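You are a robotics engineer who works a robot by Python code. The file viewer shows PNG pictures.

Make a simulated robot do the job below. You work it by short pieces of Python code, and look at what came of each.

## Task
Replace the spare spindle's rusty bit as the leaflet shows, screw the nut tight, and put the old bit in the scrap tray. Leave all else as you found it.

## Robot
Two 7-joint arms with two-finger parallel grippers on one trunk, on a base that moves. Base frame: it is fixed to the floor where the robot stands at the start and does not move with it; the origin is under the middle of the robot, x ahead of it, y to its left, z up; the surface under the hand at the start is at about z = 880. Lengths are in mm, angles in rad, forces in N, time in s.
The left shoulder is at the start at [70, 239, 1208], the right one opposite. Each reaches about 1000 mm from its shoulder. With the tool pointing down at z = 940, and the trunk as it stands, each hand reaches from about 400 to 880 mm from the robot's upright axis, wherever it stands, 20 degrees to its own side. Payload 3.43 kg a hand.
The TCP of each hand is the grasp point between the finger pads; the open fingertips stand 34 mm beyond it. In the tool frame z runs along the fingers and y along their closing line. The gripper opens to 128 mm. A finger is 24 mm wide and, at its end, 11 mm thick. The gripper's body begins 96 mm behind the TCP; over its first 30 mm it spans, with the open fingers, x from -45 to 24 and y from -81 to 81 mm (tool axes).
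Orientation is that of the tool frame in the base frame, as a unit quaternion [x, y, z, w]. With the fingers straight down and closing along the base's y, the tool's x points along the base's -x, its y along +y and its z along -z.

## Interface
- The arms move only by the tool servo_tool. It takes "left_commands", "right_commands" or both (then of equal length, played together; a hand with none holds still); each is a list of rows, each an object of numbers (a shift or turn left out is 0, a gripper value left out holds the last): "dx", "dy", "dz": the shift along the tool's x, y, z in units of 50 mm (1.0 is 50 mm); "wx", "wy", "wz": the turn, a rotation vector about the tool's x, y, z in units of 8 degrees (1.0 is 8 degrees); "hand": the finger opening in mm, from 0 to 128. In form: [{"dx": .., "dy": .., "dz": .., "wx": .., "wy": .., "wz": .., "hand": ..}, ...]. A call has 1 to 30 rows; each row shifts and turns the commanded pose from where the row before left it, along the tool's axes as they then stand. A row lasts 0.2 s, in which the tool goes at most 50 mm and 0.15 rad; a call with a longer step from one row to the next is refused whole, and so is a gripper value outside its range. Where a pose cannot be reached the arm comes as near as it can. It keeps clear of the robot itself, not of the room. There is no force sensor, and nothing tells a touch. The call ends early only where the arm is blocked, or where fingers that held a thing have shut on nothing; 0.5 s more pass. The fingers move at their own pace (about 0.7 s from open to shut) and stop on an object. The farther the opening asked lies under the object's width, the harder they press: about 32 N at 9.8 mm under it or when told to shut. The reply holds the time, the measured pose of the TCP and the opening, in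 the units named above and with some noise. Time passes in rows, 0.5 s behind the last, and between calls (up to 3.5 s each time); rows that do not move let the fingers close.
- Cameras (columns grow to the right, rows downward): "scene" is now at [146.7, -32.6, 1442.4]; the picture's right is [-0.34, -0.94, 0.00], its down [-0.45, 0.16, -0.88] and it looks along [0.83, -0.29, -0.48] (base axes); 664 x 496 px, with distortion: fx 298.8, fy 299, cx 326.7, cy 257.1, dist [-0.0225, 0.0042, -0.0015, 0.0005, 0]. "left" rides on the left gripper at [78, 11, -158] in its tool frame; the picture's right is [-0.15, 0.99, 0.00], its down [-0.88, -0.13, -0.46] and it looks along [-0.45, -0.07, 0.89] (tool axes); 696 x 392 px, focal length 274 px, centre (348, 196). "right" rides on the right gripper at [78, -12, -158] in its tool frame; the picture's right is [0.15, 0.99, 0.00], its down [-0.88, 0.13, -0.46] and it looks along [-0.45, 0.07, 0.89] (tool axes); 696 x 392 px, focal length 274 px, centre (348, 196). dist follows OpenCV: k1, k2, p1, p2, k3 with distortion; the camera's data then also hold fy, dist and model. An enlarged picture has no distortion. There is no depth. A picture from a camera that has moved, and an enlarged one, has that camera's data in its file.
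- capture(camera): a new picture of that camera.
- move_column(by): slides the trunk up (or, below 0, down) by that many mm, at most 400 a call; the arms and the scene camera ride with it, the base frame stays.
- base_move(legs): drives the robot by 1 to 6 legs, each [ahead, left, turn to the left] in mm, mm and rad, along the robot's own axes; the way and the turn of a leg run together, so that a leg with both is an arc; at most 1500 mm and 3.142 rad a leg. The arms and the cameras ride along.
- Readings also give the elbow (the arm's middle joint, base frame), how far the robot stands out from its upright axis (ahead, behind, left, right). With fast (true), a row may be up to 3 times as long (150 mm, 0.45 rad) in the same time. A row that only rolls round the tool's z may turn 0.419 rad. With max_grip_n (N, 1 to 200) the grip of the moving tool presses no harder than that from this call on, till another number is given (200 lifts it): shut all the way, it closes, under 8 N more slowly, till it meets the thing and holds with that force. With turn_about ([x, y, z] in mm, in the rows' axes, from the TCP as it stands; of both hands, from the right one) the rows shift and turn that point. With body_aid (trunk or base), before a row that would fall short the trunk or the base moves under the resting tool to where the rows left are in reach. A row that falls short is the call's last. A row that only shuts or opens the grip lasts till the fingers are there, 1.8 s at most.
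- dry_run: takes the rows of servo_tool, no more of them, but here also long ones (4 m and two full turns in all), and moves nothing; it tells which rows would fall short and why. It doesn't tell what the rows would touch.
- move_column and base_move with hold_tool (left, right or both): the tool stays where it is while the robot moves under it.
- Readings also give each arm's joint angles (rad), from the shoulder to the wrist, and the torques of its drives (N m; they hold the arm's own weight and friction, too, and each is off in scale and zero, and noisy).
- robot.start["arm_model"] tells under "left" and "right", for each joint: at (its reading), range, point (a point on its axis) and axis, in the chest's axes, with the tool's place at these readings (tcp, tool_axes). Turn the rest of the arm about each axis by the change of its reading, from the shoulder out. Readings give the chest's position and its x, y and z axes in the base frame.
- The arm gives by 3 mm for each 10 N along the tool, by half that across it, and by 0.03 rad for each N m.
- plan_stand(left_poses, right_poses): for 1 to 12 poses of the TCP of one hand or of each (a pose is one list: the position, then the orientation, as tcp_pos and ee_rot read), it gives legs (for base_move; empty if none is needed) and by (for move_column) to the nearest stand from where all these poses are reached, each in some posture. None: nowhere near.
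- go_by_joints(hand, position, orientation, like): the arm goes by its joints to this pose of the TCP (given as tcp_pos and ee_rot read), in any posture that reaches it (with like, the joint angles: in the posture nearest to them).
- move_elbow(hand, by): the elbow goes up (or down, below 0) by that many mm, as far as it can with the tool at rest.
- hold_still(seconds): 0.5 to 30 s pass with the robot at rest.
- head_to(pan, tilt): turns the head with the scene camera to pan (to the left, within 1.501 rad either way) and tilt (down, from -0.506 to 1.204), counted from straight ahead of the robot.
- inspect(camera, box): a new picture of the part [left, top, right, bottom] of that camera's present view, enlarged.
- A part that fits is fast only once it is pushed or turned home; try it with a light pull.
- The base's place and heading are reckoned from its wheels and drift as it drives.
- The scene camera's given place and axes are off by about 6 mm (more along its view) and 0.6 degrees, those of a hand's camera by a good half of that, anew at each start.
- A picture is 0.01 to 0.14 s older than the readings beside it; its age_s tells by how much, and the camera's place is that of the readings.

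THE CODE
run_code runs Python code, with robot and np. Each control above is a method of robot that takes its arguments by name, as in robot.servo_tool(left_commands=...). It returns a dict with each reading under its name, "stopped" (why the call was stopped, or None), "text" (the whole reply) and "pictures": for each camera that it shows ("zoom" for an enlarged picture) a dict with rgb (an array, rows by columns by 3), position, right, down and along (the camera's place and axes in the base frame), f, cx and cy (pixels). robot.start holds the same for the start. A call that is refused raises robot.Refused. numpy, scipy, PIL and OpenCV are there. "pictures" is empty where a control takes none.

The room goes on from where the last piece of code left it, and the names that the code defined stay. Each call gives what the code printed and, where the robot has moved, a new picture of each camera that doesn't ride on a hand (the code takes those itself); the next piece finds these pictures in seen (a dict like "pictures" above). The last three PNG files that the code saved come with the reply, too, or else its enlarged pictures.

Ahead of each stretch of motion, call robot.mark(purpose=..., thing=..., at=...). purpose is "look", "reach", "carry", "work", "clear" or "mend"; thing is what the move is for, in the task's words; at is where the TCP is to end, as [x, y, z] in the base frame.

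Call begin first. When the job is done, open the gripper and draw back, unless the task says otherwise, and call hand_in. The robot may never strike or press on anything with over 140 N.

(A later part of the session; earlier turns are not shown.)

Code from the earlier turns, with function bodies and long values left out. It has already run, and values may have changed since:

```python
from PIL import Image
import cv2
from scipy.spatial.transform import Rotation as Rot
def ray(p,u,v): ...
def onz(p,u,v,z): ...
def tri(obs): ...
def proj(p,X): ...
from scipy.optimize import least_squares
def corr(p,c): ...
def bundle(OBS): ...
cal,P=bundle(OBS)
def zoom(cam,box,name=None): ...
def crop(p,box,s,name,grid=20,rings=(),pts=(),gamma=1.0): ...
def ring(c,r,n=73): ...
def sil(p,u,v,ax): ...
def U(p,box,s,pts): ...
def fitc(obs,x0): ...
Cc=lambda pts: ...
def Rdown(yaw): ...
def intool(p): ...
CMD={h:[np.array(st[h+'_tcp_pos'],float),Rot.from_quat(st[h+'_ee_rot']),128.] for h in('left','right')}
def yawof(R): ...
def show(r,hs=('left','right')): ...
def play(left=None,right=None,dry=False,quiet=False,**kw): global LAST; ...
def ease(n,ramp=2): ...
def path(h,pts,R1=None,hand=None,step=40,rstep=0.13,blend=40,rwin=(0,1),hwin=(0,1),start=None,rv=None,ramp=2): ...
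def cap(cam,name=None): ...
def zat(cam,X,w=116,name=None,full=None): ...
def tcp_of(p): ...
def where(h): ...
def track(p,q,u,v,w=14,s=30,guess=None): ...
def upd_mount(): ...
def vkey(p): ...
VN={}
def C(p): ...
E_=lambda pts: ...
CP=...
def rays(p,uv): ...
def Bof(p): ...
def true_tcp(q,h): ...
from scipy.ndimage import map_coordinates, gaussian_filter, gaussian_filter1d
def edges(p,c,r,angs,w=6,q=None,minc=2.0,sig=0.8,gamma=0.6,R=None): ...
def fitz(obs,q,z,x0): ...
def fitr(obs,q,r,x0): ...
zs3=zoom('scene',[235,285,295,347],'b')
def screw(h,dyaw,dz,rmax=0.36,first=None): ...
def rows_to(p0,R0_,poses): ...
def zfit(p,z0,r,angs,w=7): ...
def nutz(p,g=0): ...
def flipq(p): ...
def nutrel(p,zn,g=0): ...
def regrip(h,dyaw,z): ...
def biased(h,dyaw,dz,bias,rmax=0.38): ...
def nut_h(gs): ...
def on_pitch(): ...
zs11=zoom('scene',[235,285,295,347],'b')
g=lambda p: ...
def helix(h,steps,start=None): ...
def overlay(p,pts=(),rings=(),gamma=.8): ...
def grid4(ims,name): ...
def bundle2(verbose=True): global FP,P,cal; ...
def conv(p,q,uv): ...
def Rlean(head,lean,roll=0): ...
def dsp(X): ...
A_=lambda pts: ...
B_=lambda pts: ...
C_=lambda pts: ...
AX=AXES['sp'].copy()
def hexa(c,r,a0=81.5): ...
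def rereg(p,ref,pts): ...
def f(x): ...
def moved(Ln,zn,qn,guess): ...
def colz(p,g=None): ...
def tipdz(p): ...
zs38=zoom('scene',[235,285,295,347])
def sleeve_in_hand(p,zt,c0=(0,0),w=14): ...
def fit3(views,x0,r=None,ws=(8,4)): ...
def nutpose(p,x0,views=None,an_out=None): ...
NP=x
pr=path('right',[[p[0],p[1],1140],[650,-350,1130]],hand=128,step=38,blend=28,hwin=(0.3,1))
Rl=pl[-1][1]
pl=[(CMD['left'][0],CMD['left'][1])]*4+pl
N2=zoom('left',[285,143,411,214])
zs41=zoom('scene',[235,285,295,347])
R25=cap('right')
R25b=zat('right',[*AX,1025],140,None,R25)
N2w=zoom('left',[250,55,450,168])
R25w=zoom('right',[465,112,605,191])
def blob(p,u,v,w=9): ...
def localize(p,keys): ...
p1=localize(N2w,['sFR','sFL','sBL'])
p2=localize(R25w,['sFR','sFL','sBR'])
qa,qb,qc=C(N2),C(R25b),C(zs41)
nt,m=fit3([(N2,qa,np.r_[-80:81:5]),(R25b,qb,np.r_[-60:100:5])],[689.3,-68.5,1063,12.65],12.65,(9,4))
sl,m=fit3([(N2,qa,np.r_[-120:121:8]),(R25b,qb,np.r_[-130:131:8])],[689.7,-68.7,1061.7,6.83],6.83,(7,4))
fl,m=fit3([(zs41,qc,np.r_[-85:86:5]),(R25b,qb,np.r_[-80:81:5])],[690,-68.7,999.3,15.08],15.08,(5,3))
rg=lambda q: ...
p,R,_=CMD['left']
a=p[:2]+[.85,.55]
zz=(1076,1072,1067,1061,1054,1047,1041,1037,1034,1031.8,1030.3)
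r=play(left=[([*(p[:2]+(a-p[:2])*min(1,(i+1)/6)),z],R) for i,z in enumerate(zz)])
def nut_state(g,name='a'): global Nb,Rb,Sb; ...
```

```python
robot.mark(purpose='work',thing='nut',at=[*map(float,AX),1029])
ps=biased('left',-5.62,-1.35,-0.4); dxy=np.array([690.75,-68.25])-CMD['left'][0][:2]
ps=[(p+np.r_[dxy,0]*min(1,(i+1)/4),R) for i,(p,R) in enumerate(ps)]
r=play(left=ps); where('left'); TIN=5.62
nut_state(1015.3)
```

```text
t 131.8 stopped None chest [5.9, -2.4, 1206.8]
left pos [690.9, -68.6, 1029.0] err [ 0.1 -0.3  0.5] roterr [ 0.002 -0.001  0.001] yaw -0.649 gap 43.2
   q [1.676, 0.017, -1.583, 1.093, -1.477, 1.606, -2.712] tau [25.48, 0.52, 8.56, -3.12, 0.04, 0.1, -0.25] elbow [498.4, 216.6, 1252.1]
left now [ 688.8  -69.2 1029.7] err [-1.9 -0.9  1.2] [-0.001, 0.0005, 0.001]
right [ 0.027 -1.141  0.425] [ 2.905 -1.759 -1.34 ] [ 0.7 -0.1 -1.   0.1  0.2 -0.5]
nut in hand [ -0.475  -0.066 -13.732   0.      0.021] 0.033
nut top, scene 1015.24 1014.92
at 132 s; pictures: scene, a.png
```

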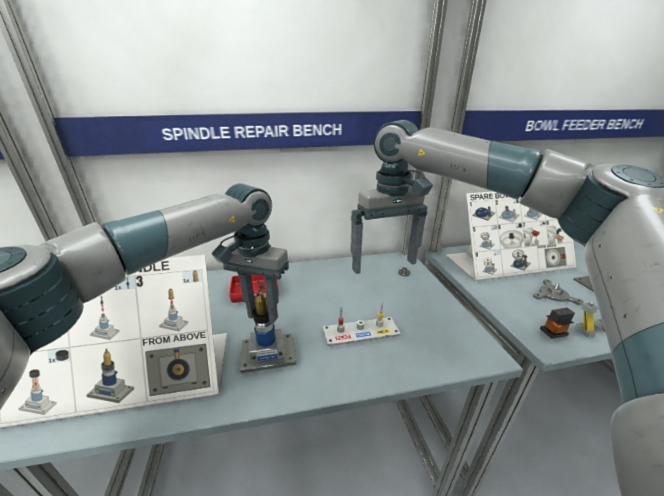

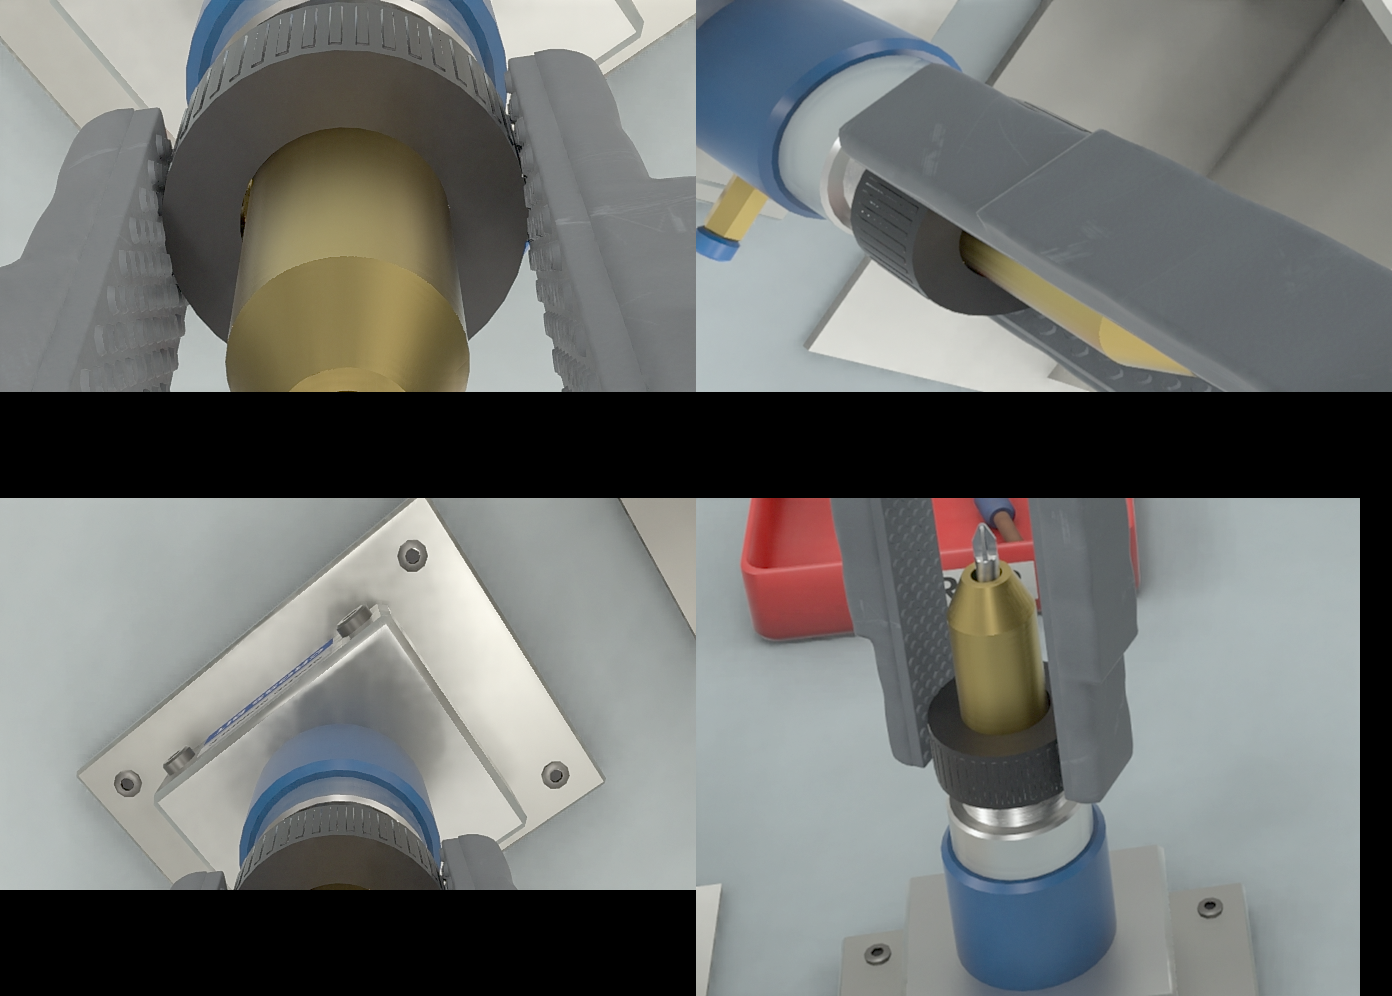

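```python
for k in range(3):
    top=1016.45-TIN/2/np.pi*1.5
    robot.mark(purpose='work',thing='nut',at=[*map(float,AX),float(top+11.5)])
    r=regrip('left',5.62,top+13.0); assert 41<r['left_finger_gap']<46
    r=play(left=biased('left',-5.62,-1.35,0)); TIN+=5.62
    top=1016.45-TIN/2/np.pi*1.5; print('expected',round(top,2)); nut_state(top)
    if abs(zfit(Sb,top,12.7,np.arange(-65,-30,3))-top)>0.6: break
```

```text
t 137.0 stopped None chest [5.5, -1.7, 1206.8]
left pos [690.5, -68.2, 1027.1] err [-0.2  0.  -1. ] roterr [-0.     0.    -0.001] yaw -1.314 gap 43.4
   q [1.831, -0.009, -1.892, 1.094, -1.192, 1.412, 2.859] tau [28.59, 1.29, 9.55, -6.44, 0.19, -0.18, -0.08] elbow [483.9, 204.9, 1308.3]
t 141.2 stopped None chest [5.0, -1.4, 1206.8]
left pos [690.6, -68.3, 1026.0] err [-0.1 -0.  -0.8] roterr [-0.     0.    -0.004] yaw -0.654 gap 43.4
   q [1.669, 0.017, -1.576, 1.093, -1.485, 1.609, -2.717] tau [27.93, -0.44, 9.45, -3.7, 0.06, -0.74, -0.26] elbow [496.8, 214.3, 1250.5]
expected 1013.77
right [-0.062 -1.091  0.301] [ 2.868 -1.509 -1.691] [ 0.7  0.1 -0.8 -0.3 -0.  -0.3]
nut in hand [ -0.127  -0.065 -12.576  -0.001   0.022] 0.044
nut top, scene 1013.93 1013.75
t 146.4 stopped None chest [5.5, -1.8, 1207.0]
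left pos [690.9, -68.4, 1025.5] err [ 0.1 -0.2 -1.3] roterr [ 0.     0.007 -0.004] yaw -1.317 gap 42.7
   q [1.819, -0.009, -1.878, 1.087, -1.201, 1.422, 2.854] tau [28.28, 2.02, 9.4, -5.66, 0.35, -0.17, -0.18] elbow [487.2, 204.3, 1304.2]
t 150.5 stopped None chest [5.6, -1.7, 1207.0]
left pos [690.8, -68.7, 1024.9] err [ 0.  -0.5 -0.5] roterr [-0.001  0.003 -0.006] yaw -0.656 gap 42.2
   q [1.665, 0.017, -1.574, 1.094, -1.491, 1.611, -2.719] tau [28.34, -0.71, 9.05, -2.57, 0.22, -0.01, -0.14] elbow [497.3, 212.7, 1249.9]
expected 1012.42
right [ 0.02  -1.087  0.405] [ 2.69  -1.618 -1.628] [ 0.6 -0.  -0.9 -0.1  0.3 -0.4]
nut in hand [ -0.141  -0.09  -12.607   0.      0.009] 0.021
nut top, scene 1012.58 1011.95
t 155.7 stopped None chest [6.6, -1.6, 1207.5]
left pos [691.5, -69.3, 1023.3] err [ 0.8 -1.  -2.1] roterr [ 0.001  0.004 -0.001] yaw -1.314 gap 43.2
   q [1.81, -0.005, -1.864, 1.089, -1.22, 1.429, 2.861] tau [28.58, 2.77, 9.11, -6.41, 0.02, 0.62, -0.32] elbow [487.1, 206.2, 1302.9]
t 159.8 stopped None chest [7.0, -2.5, 1207.4]
left pos [690.8, -69.0, 1023.1] err [ 0.  -0.8 -1. ] roterr [ 0.001  0.004 -0.007] yaw -0.657 gap 43.1
   q [1.665, 0.019, -1.578, 1.098, -1.487, 1.606, -2.717] tau [29.59, 1.53, 10.65, -3.39, 0.64, 0.65, -0.24] elbow [499.5, 214.6, 1248.2]
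expected 1011.08
right [-0.021 -0.994  0.228] [ 2.339 -1.009 -1.311] [ 0.1 -0.4 -0.6  0.2  0.5 -0.3]
nut in hand [ -0.537  -0.095 -11.68    0.002   0.009] 0.022
nut top, scene 1011.22 1011.01
at 160 s; pictures: scene, a.png
```

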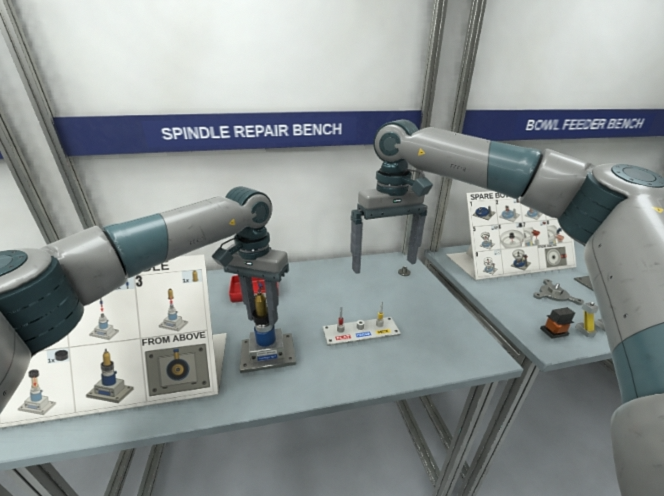

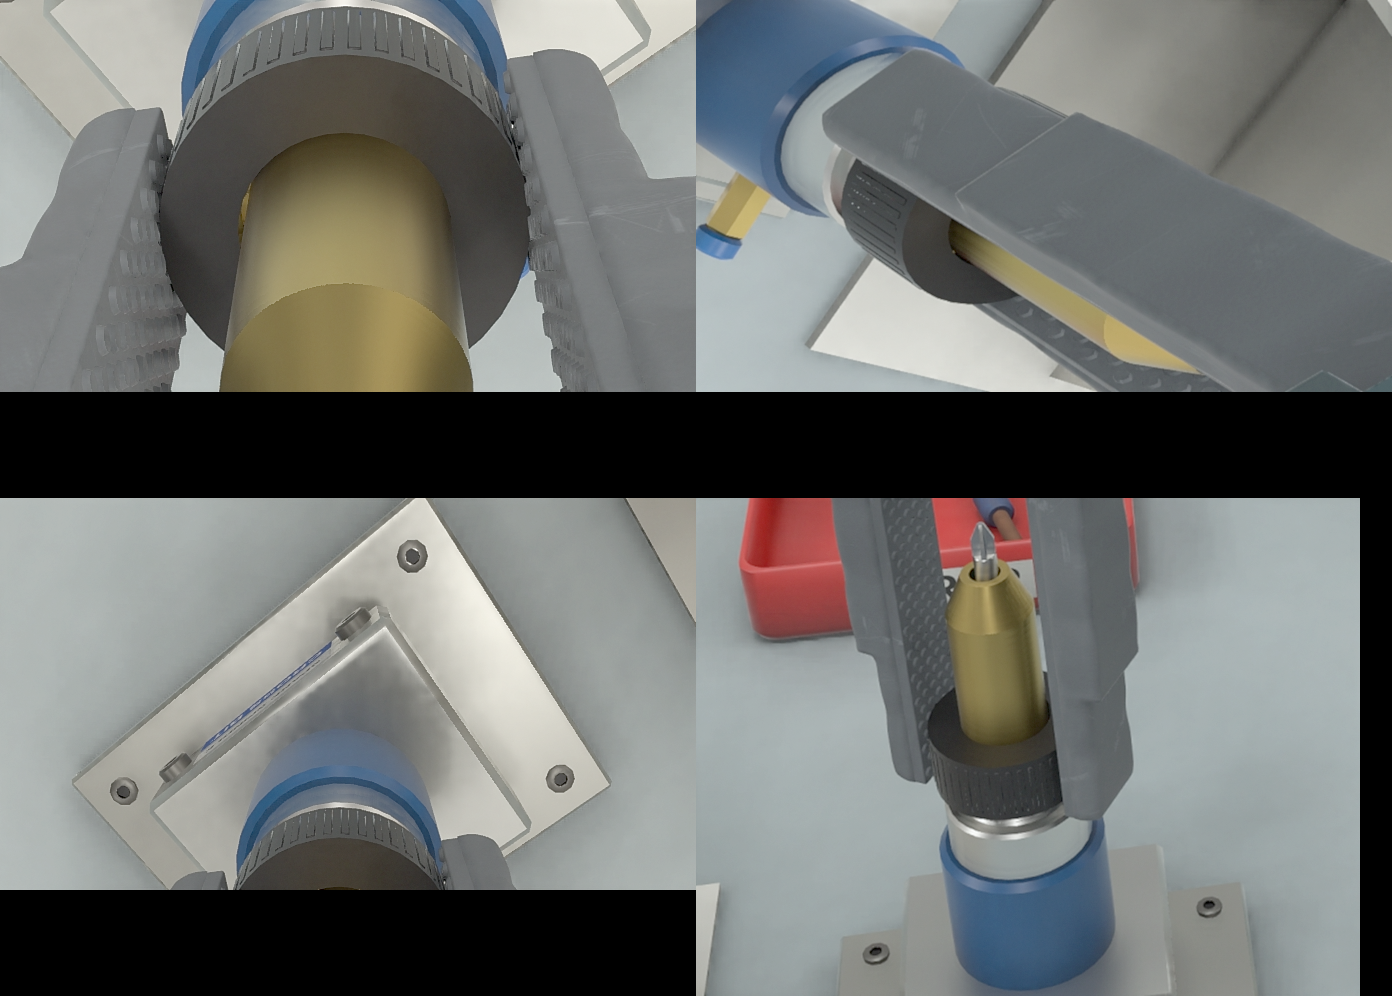

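```python
robot.mark(purpose='work',thing='nut',at=[*map(float,AX),1023])
r=regrip('left',4.4,1024.1); assert 41<r['left_finger_gap']<46
K0=zoom('left',[285,143,411,214])
r=play(left=screw('left',-2.75,-0.65,rmax=0.3)); TIN+=2.75
nut_state(1010.6,'b'); K1=Nb
strip=lambda p:cv2.resize((255*(p['rgb'][0:110,200:490]/255.)**.5).astype(np.uint8),None,fx=3,fy=3,interpolation=cv2.INTER_CUBIC)
Image.fromarray(np.vstack([strip(K0),strip(K1)])).save('a.png')
```

```text
t 164.4 stopped None chest [5.8, -2.8, 1207.1]
left pos [690.6, -68.6, 1024.1] err [-0.1 -0.3  0. ] roterr [-0.003  0.003 -0.001] yaw -2.534 gap 43.0
   q [1.765, 0.009, -1.768, 1.096, -1.307, 1.485, 1.662] tau [29.1, 2.92, 9.11, -5.06, -0.31, 0.45, -0.04] elbow [491.0, 208.8, 1282.4]
t 167.5 stopped None chest [6.6, -1.4, 1208.0]
left pos [691.3, -67.2, 1022.9] err [ 0.5  1.  -0.5] roterr [-0.     0.     0.002] yaw 1.002 gap 43.0
   q [1.7, 0.019, -1.648, 1.1, -1.428, 1.56, -1.068] tau [29.31, -0.37, 9.67, -3.72, 0.36, -0.06, -0.24] elbow [495.5, 214.2, 1257.9]
right [ 0.085 -0.992  0.212] [ 2.447 -1.123 -1.147] [ 0.6 -0.5 -0.8  0.1  0.3 -0.1]
nut in hand [ -0.809  -0.092 -12.049   0.004   0.012] 0.024
Traceback (most recent call last):
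  File "code74", line 6, in <module>
    nut_state(1010.6,'b'); K1=Nb
    ~~~~~~~~~^^^^^^^^^^^^
  File "code71", line 10, in nut_state
    print('nut top, scene',zfit(Sb,g,12.7,np.arange(-65,-30,3)),zfit(Sb,g,22.05,np.arange(-135,-110,2)))
                                                                ~~~~^^^^^^^^^^^^^^^^^^^^^^^^^^^^^^^^^^^
  File "code21", line 3, in zfit
    e=edges(p,[*AX,z0],r,angs,w=w); q=C(p); d=rays(q,np.array([o[1:] for o in e]))
                                              ~~~~^^^^^^^^^^^^^^^^^^^^^^^^^^^^^^^^
  File "code16", line 32, in rays
    uv=np.atleast_2d(uv); d=p['along']+np.outer((uv[:,0]-p['cx'])/p['f'],p['right'])+np.outer((uv[:,1]-p['cy'])/p['f'],p['down']); return d
                                                 ~~^^^^^
IndexError: index 0 is out of bounds for axis 1 with size 0
at 167 s; pictures: scene, 352_zoom.png, 353_zoom.png, 354_zoom.png
```

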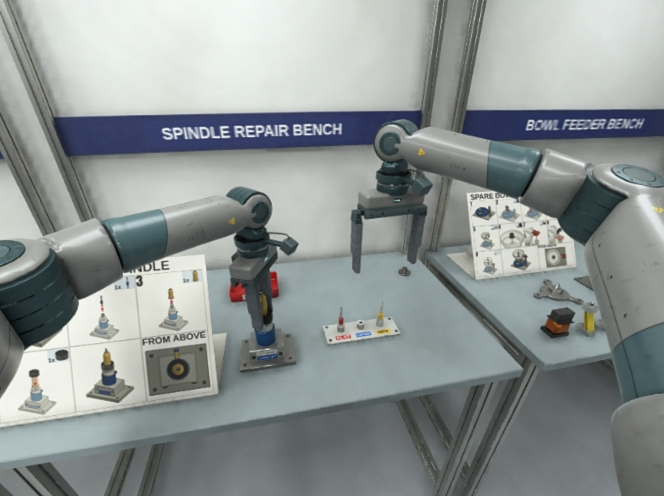

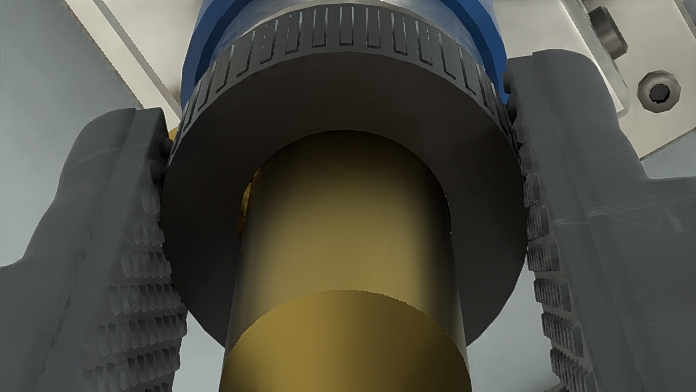

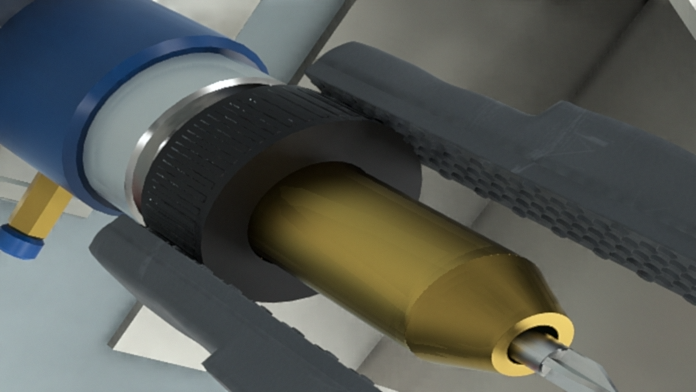

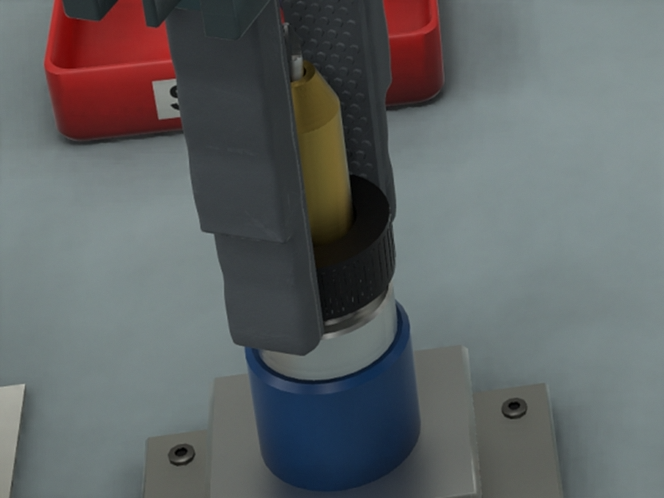

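```python
K1=Nb
def knurl(p):
    q=flipq(p); a_=np.radians(np.linspace(-40,40,321)+172); 
    g=cv2.cvtColor(p['rgb'],cv2.COLOR_RGB2GRAY).astype(float); v=0
    for z in np.arange(-27,-16,1.):
        uv=proj(q,np.c_[-.5+22.2*np.cos(a_),-.1+22.2*np.sin(a_),0*a_+z]); v=v+np.log(map_coordinates(g,[uv[:,1],uv[:,0]],order=1)+5)
    return v-gaussian_filter1d(v,20)
def slip(p0,p1):
    a_,b_=knurl(p0),knurl(p1); sh=np.arange(-16,17); c=[np.corrcoef(a_[20:-20],np.roll(b_,-s)[20:-20])[0,1] for s in sh]; return sh[np.argmax(c)]*.25,round(max(c),2)
print('slip deg',slip(K0,K1))
strip=lambda p:cv2.resize((255*(p['rgb'][0:90,200:490]/255.)**.5).astype(np.uint8),None,fx=3,fy=3,interpolation=cv2.INTER_CUBIC)
KS=[K0,K1]
for i in range(4):
    r=play(left=helix('left',[(-.08,-.02),(-.13,-.03),(-.1,-.02)])); TIN+=.31
    KS.append(zoom('left',[285,143,411,214])); s_=slip(KS[-2],KS[-1]); lag=(Rot.from_quat(r['left_ee_rot'])*CMD['left'][1].inv()).as_rotvec()[2]; print('slip',s_,'lag',lag)
    if r['left_joint torques'][6]<-0.6 or lag>0.015 or abs(s_[0])>1: break
Image.fromarray(np.vstack([strip(k) for k in KS[-4:]])).save('a.png')
```

```text
slip deg (np.float64(0.75), np.float64(0.63))
t 168.5 stopped None chest [4.8, -1.7, 1207.2]
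left pos [688.5, -69.9, 1023.1] err [-2.2 -1.7 -0.3] roterr [-0.     0.     0.004] yaw 0.694 gap 42.3
   q [1.691, 0.016, -1.634, 1.094, -1.438, 1.569, -1.372] tau [29.81, 2.73, 9.83, -4.57, -0.79, -0.53, -0.51] elbow [495.2, 214.2, 1258.4]
slip (np.float64(-0.25), np.float64(0.33)) lag 0.004123207078982541
t 169.6 stopped None chest [5.9, -2.6, 1207.0]
left pos [688.8, -69.6, 1023.0] err [-2.  -1.3 -0.3] roterr [-0.     0.     0.014] yaw 0.394 gap 43.5
   q [1.686, 0.017, -1.623, 1.098, -1.449, 1.576, -1.67] tau [29.02, 0.06, 10.26, -3.63, -0.16, -0.1, -0.7] elbow [495.2, 213.4, 1254.5]
slip (np.float64(0.5), np.float64(0.63)) lag 0.014399039720468854
at 170 s; pictures: scene, a.png
```

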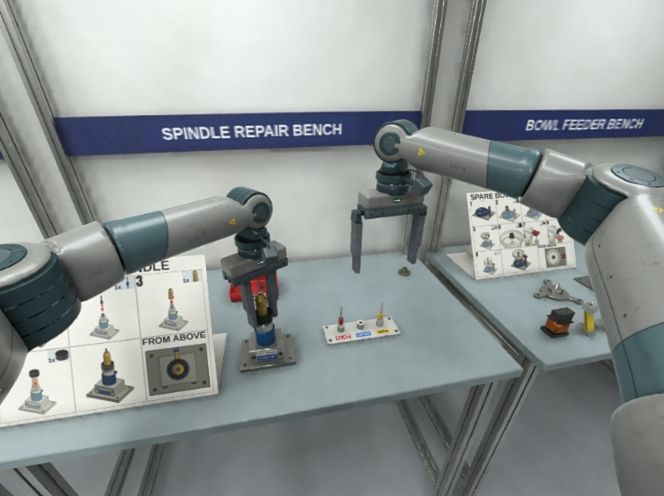

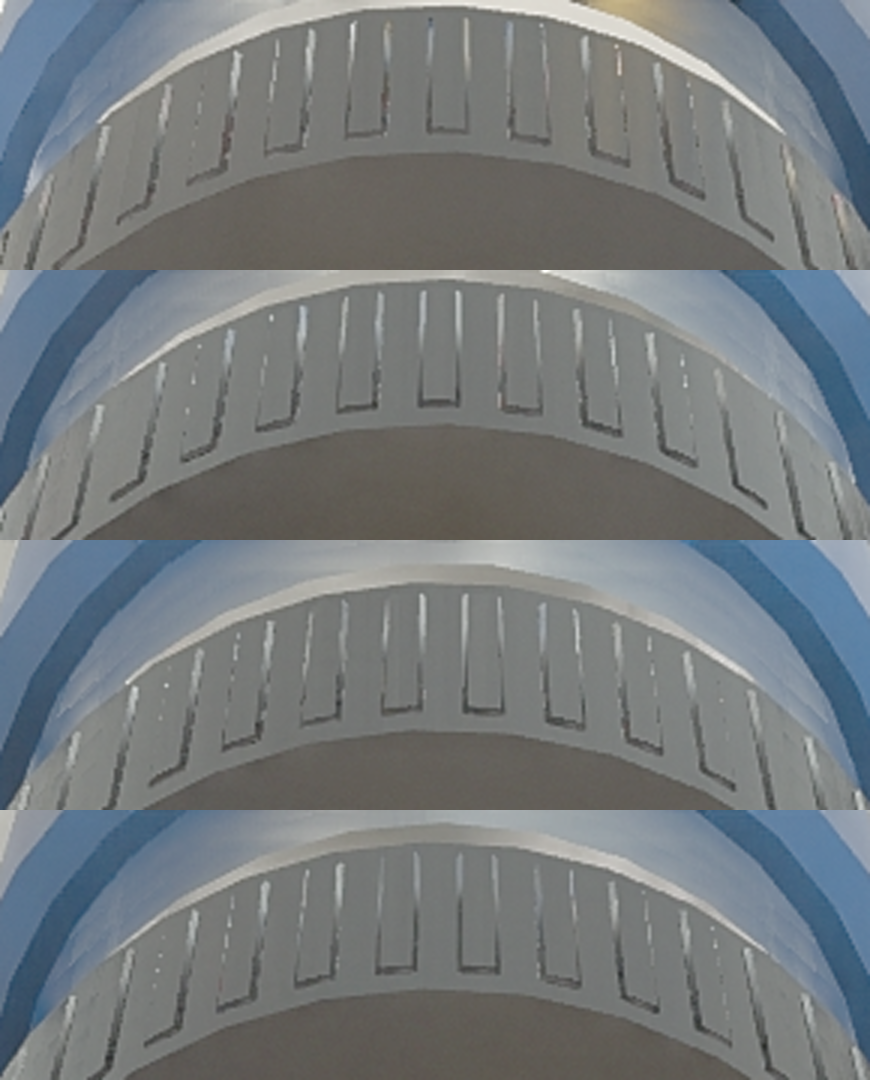

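```python
Ra=zoom('right',[530,160,646,225]); Sa=zoom('scene',[235,285,295,347])
r=play(left=helix('left',[(-.06,0),(-.1,0),(-.07,0)])); TIN+=.23
Rc=zoom('right',[530,160,646,225]); Sc=zoom('scene',[235,285,295,347]); KS.append(zoom('left',[285,143,411,214]))
g=lambda p,b,s:cv2.resize((255*(p['rgb'][b[1]:b[3],b[0]:b[2]]/255.)**.5).astype(np.uint8),None,fx=s,fy=s,interpolation=cv2.INTER_CUBIC)
Image.fromarray(np.hstack([g(p,(140,80,380,300),3) for p in(Ra,Rc)])).save('a.png')
Image.fromarray(np.vstack([strip(k) for k in KS[-2:]])).save('b.png')
Image.fromarray(np.hstack([g(p,(220,10,410,390),2.5) for p in(zs3,Sa,Sc)])).save('c.png')
for p in(zs3,Sa,Sc): print(zfit(p,1010.6,12.7,np.arange(-35,31,3),w=5),zfit(p,1010.6,22.0,np.arange(-25,21,2),w=3),zfit(p,992.4,22.3,np.arange(-25,21,3),w=5),zfit(p,1049.7,12.2,np.arange(-30,31,5),w=4))
print('knurl',track(Ra,Rc,215,175,w=22,s=7),'body',track(Ra,Rc,170,105,w=22,s=7),track(Ra,Rc,25,270,w=18,s=6))
```

```text
t 170.8 stopped None chest [5.9, -2.7, 1207.0]
left pos [688.8, -69.5, 1023.0] err [-2.  -1.2 -0.3] roterr [-0.     0.002  0.006] yaw 0.156 gap 43.4
   q [1.682, 0.017, -1.614, 1.094, -1.456, 1.583, -1.911] tau [29.13, 1.53, 10.37, -3.52, -0.2, -0.01, -0.41] elbow [497.0, 212.7, 1254.5]
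1010.56 1010.56 991.91 1049.48
1010.59 1010.53 991.83 1049.45
1010.68 1010.58 991.86 1049.52
knurl (np.float64(221.1815366744995), np.float64(173.2260298728943), np.float32(-0.1371506)) body (np.float64(170.76339726150036), np.float64(104.81386296451092), np.float32(0.99828196)) (np.float64(25.358513295650482), np.float64(270.6105850338936), np.float32(0.99336743))
at 171 s; pictures: scene, a.png, b.png, c.png
```

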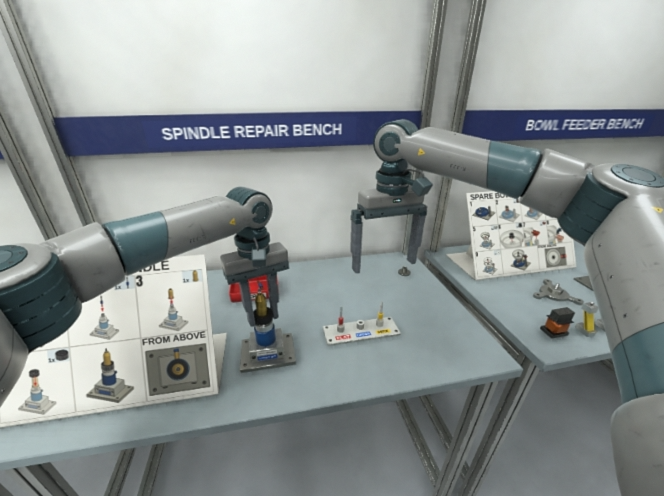

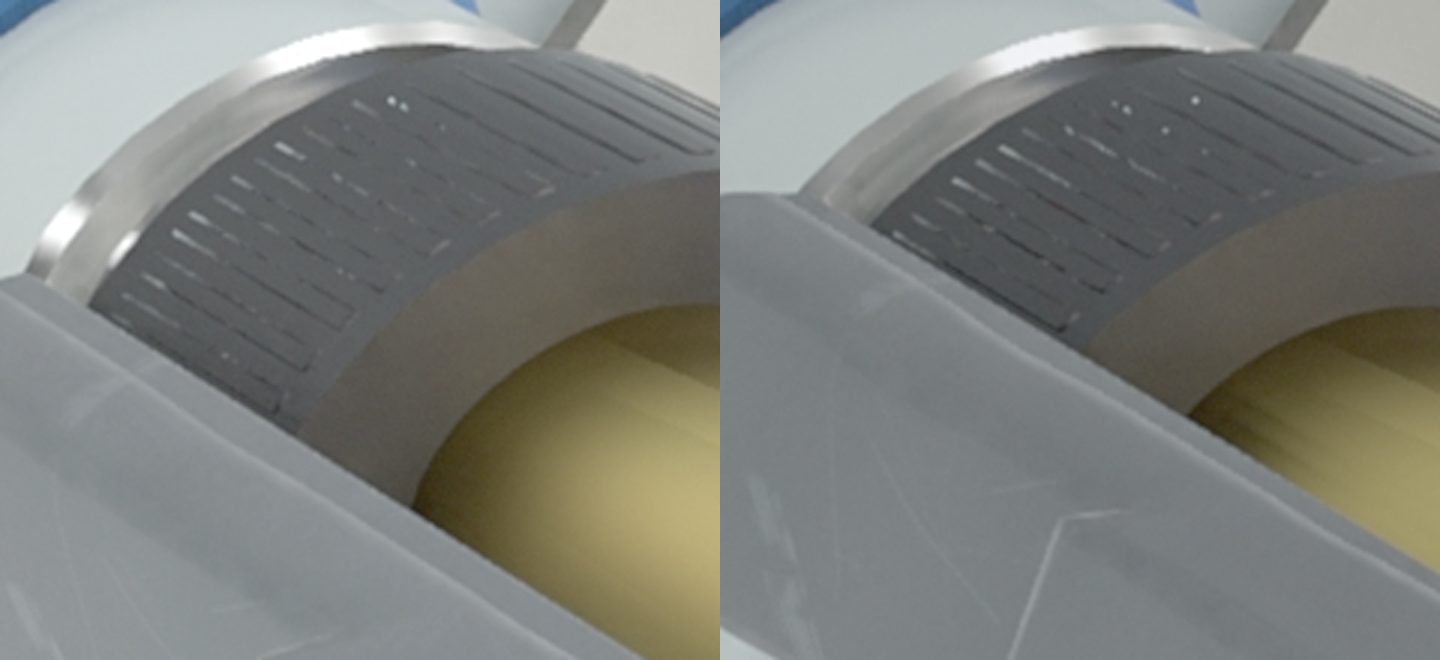

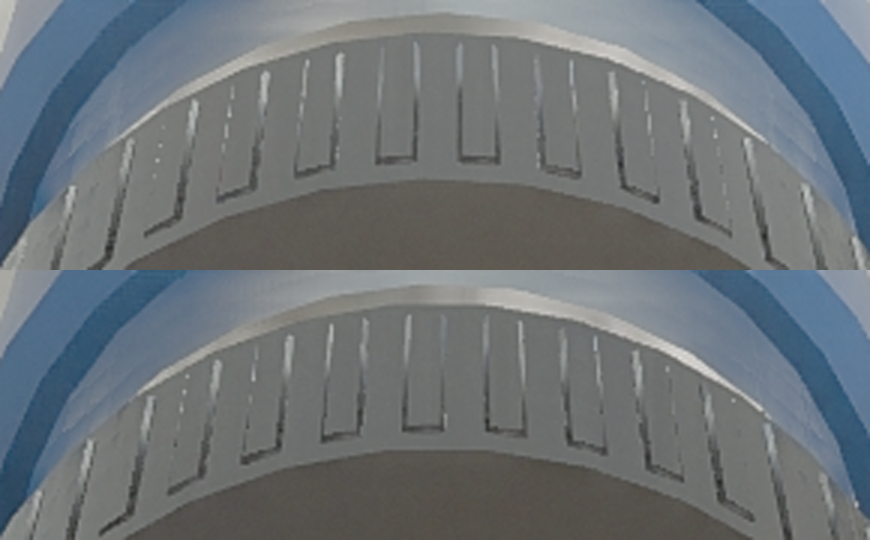

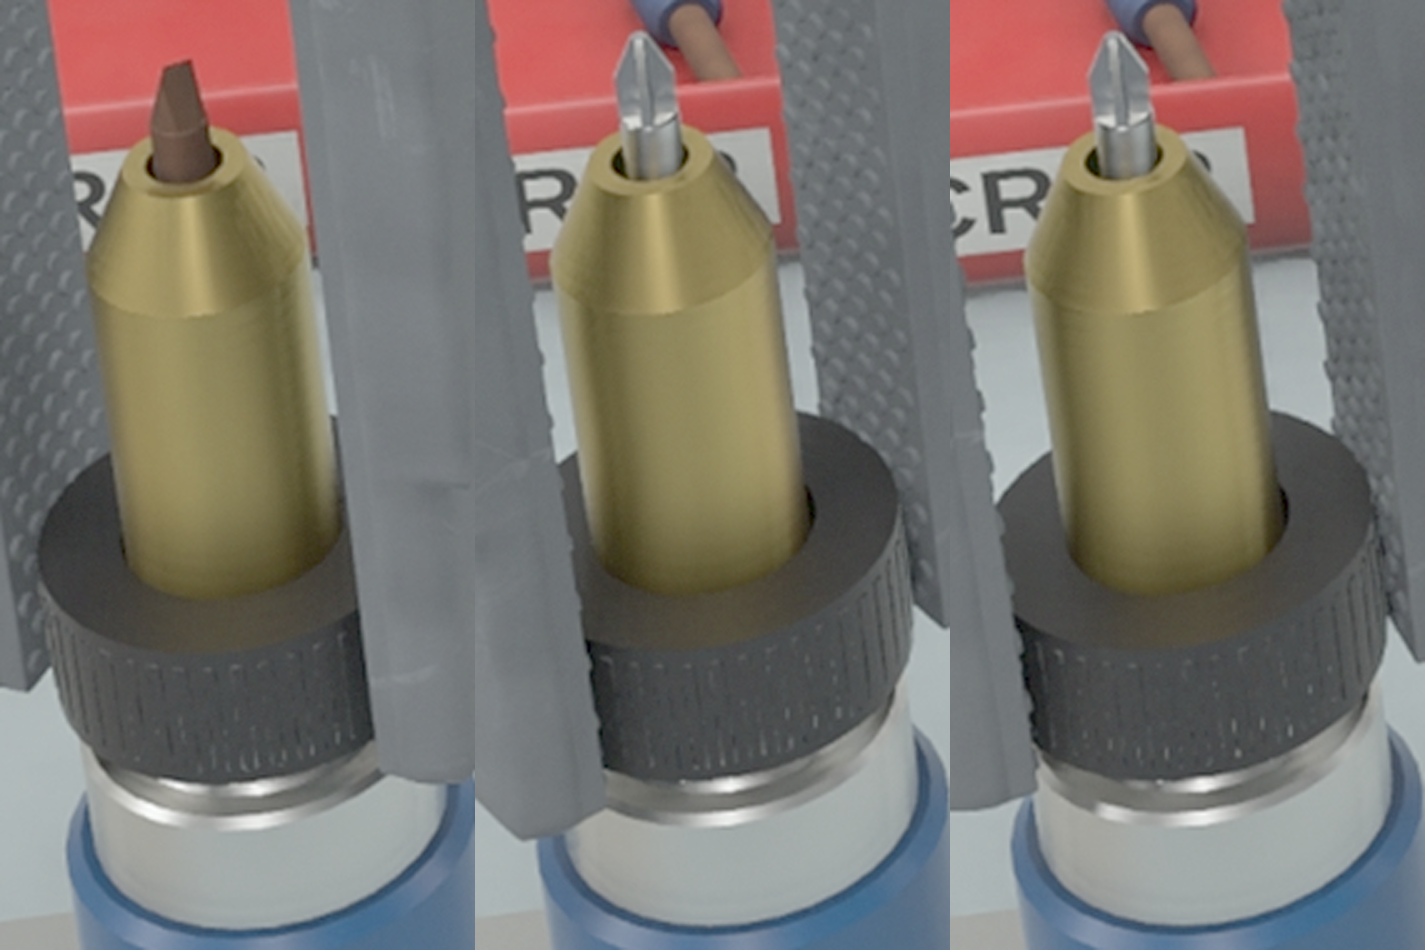

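```python
p,R,_=CMD['left']
robot.mark(purpose='clear',thing='nut',at=[600,130,1170])
ps=[(p,R,62)]+path('left',[[p[0],p[1],1150],[600,130,1170]],hand=128,step=36,blend=28,hwin=(0.4,1),start=(p,R,62))
r=play(left=ps,dry=True); assert 'short' not in r['text']
r=play(left=ps); show(r,['right'])
F1=zoom('scene',[225,282,305,378]); F2=zoom('scene',[215,255,298,317]); F3=zoom('scene',[318,292,405,356]); F4=zoom('right',[500,145,680,247]); F5=zoom('scene',[235,285,295,347])
print('nut',zfit(F5,1010.6,12.7,np.arange(-35,31,3),w=5),'sleeve',zfit(F5,1049.7,12.2,np.arange(-30,31,5),w=4),'bit',tipdz(F5),tipdz(zs38))
grid4([overlay(p,gamma=.9) for p in(F1,F2,F3,F4)],'a')
```

```text
dry 13 every row is in reach
t 174.2 stopped None chest [5.7, -1.6, 1207.4]
left pos [600.9, 131.0, 1168.0] err [ 0.9  1.  -2. ] roterr [-0.002  0.006 -0.004] yaw 0.146 gap 128.0
   q [1.88, 0.513, -1.489, 1.642, -1.278, 1.778, -1.826] tau [26.94, -0.01, 9.59, -5.13, -0.21, -0.06, -0.22] elbow [440.1, 419.6, 1331.2]
t 174.2 stopped None chest [5.7, -1.6, 1207.4]
right pos [649.0, -349.3, 1132.4] err [-1.   0.7  2.4] roterr [-0.002 -0.002  0.002] yaw -0.048 gap 127.9
   q [1.915, 0.829, -1.677, 1.508, -1.353, 1.73, -2.409] tau [20.61, -3.78, 11.74, -2.07, -0.11, 0.04, -0.04] elbow [367.2, -532.4, 1312.2]
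nut 1010.53 sleeve 1049.42 bit (np.float64(2.0), 0.83) (np.float64(1.77), 0.82)
at 174 s; pictures: scene, a.png
```

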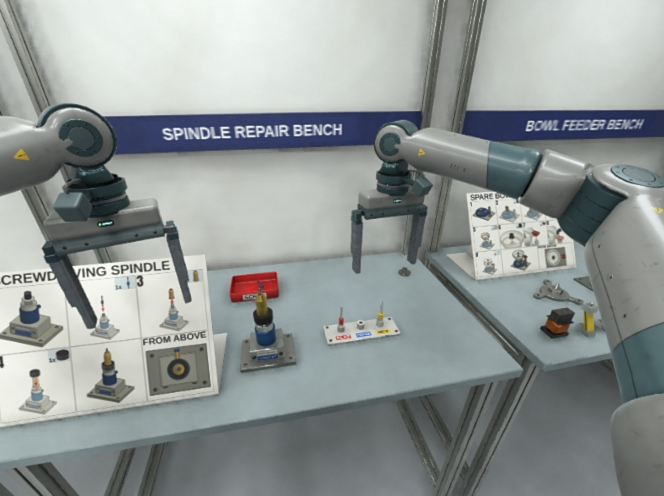

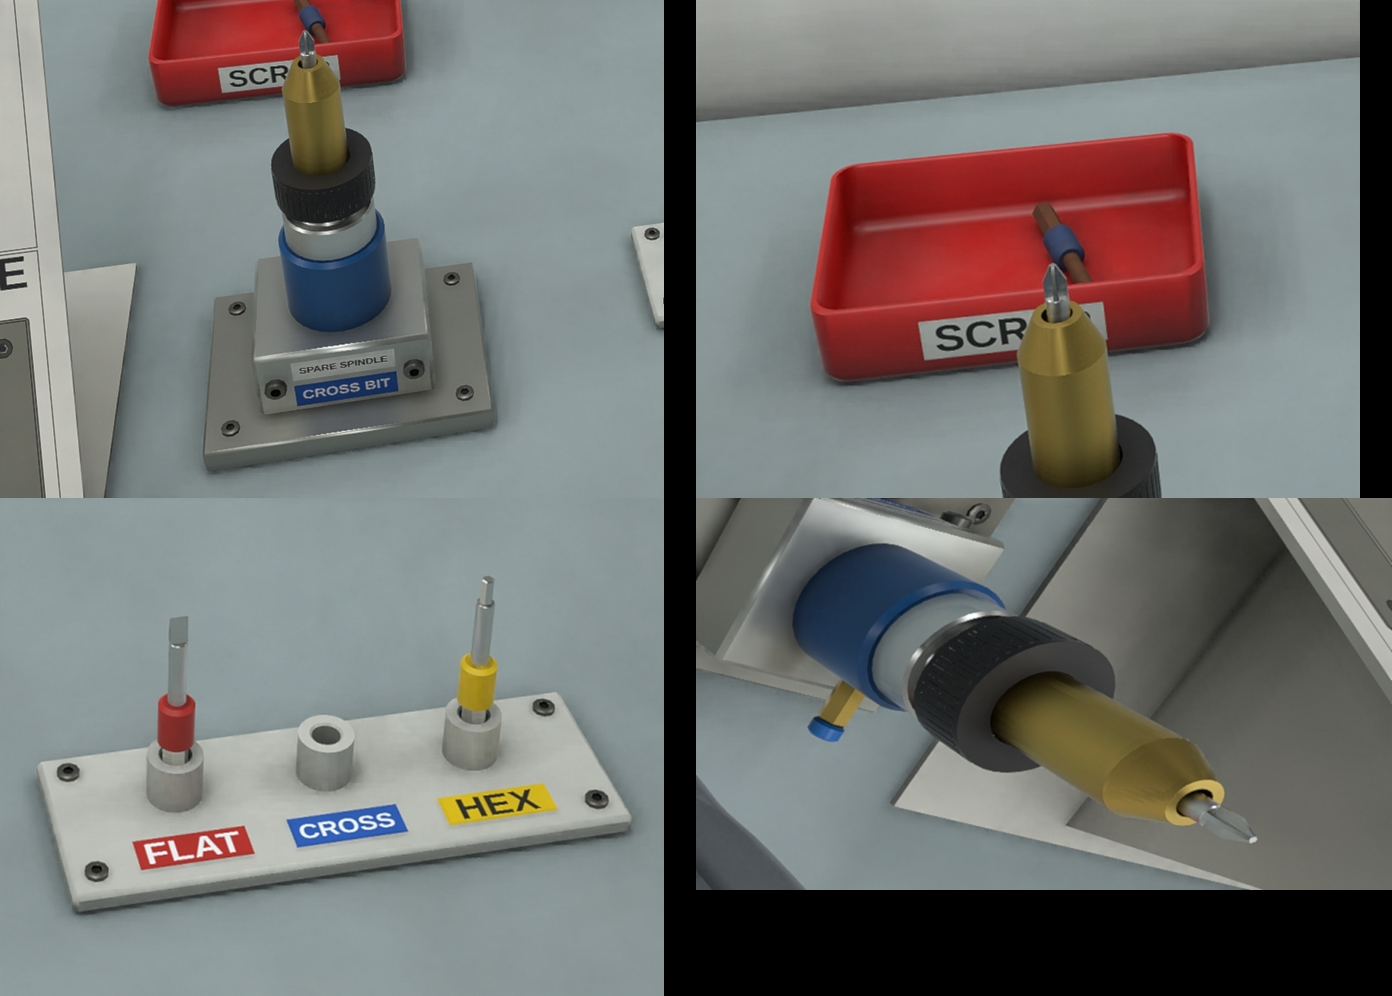

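```python
Rw=zoom('right',[465,112,605,191]); localize(Rw,['sFR','sFL','sBR'])
X,e=tri([(C(F2),358,265),(C(F4),557,342)]); print('tip',X,e,'expected z',P['xtip'][2]+CP['col_top'][0]-CP['xc_top'][0],'axis',AX)
Xm=np.array([*AX,1073.]); u,v=proj(C(zs38),Xm); t=track(zs38,F5,u,v,w=14,s=8); print('since seating, px',np.array(t[:2])-proj(C(F5),Xm),t[2])
```

```text
right [ 0.512 -1.027  0.087] [ 2.605  0.295 -1.084] [ 0.4 -0.2 -0.7  0.2  0.6 -0.5]
tip [ 690.357  -68.922 1077.289] [0.046 0.046] expected z 1078.0206524369446 axis [690.359 -68.341]
since seating, px [0.573 0.381] 0.97975063
at 174 s; pictures: 376_zoom.png
```

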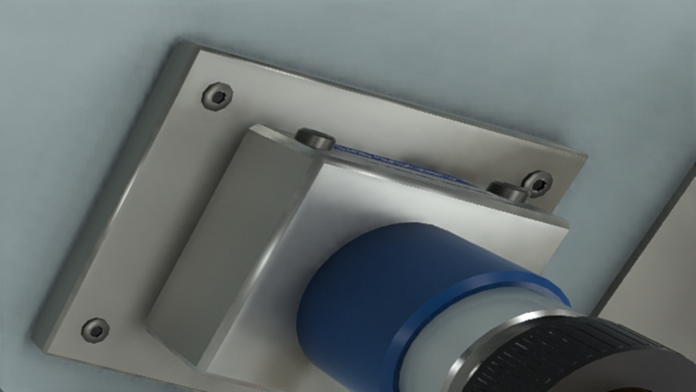

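Request:
hand_in()

```text
Handed in.
```

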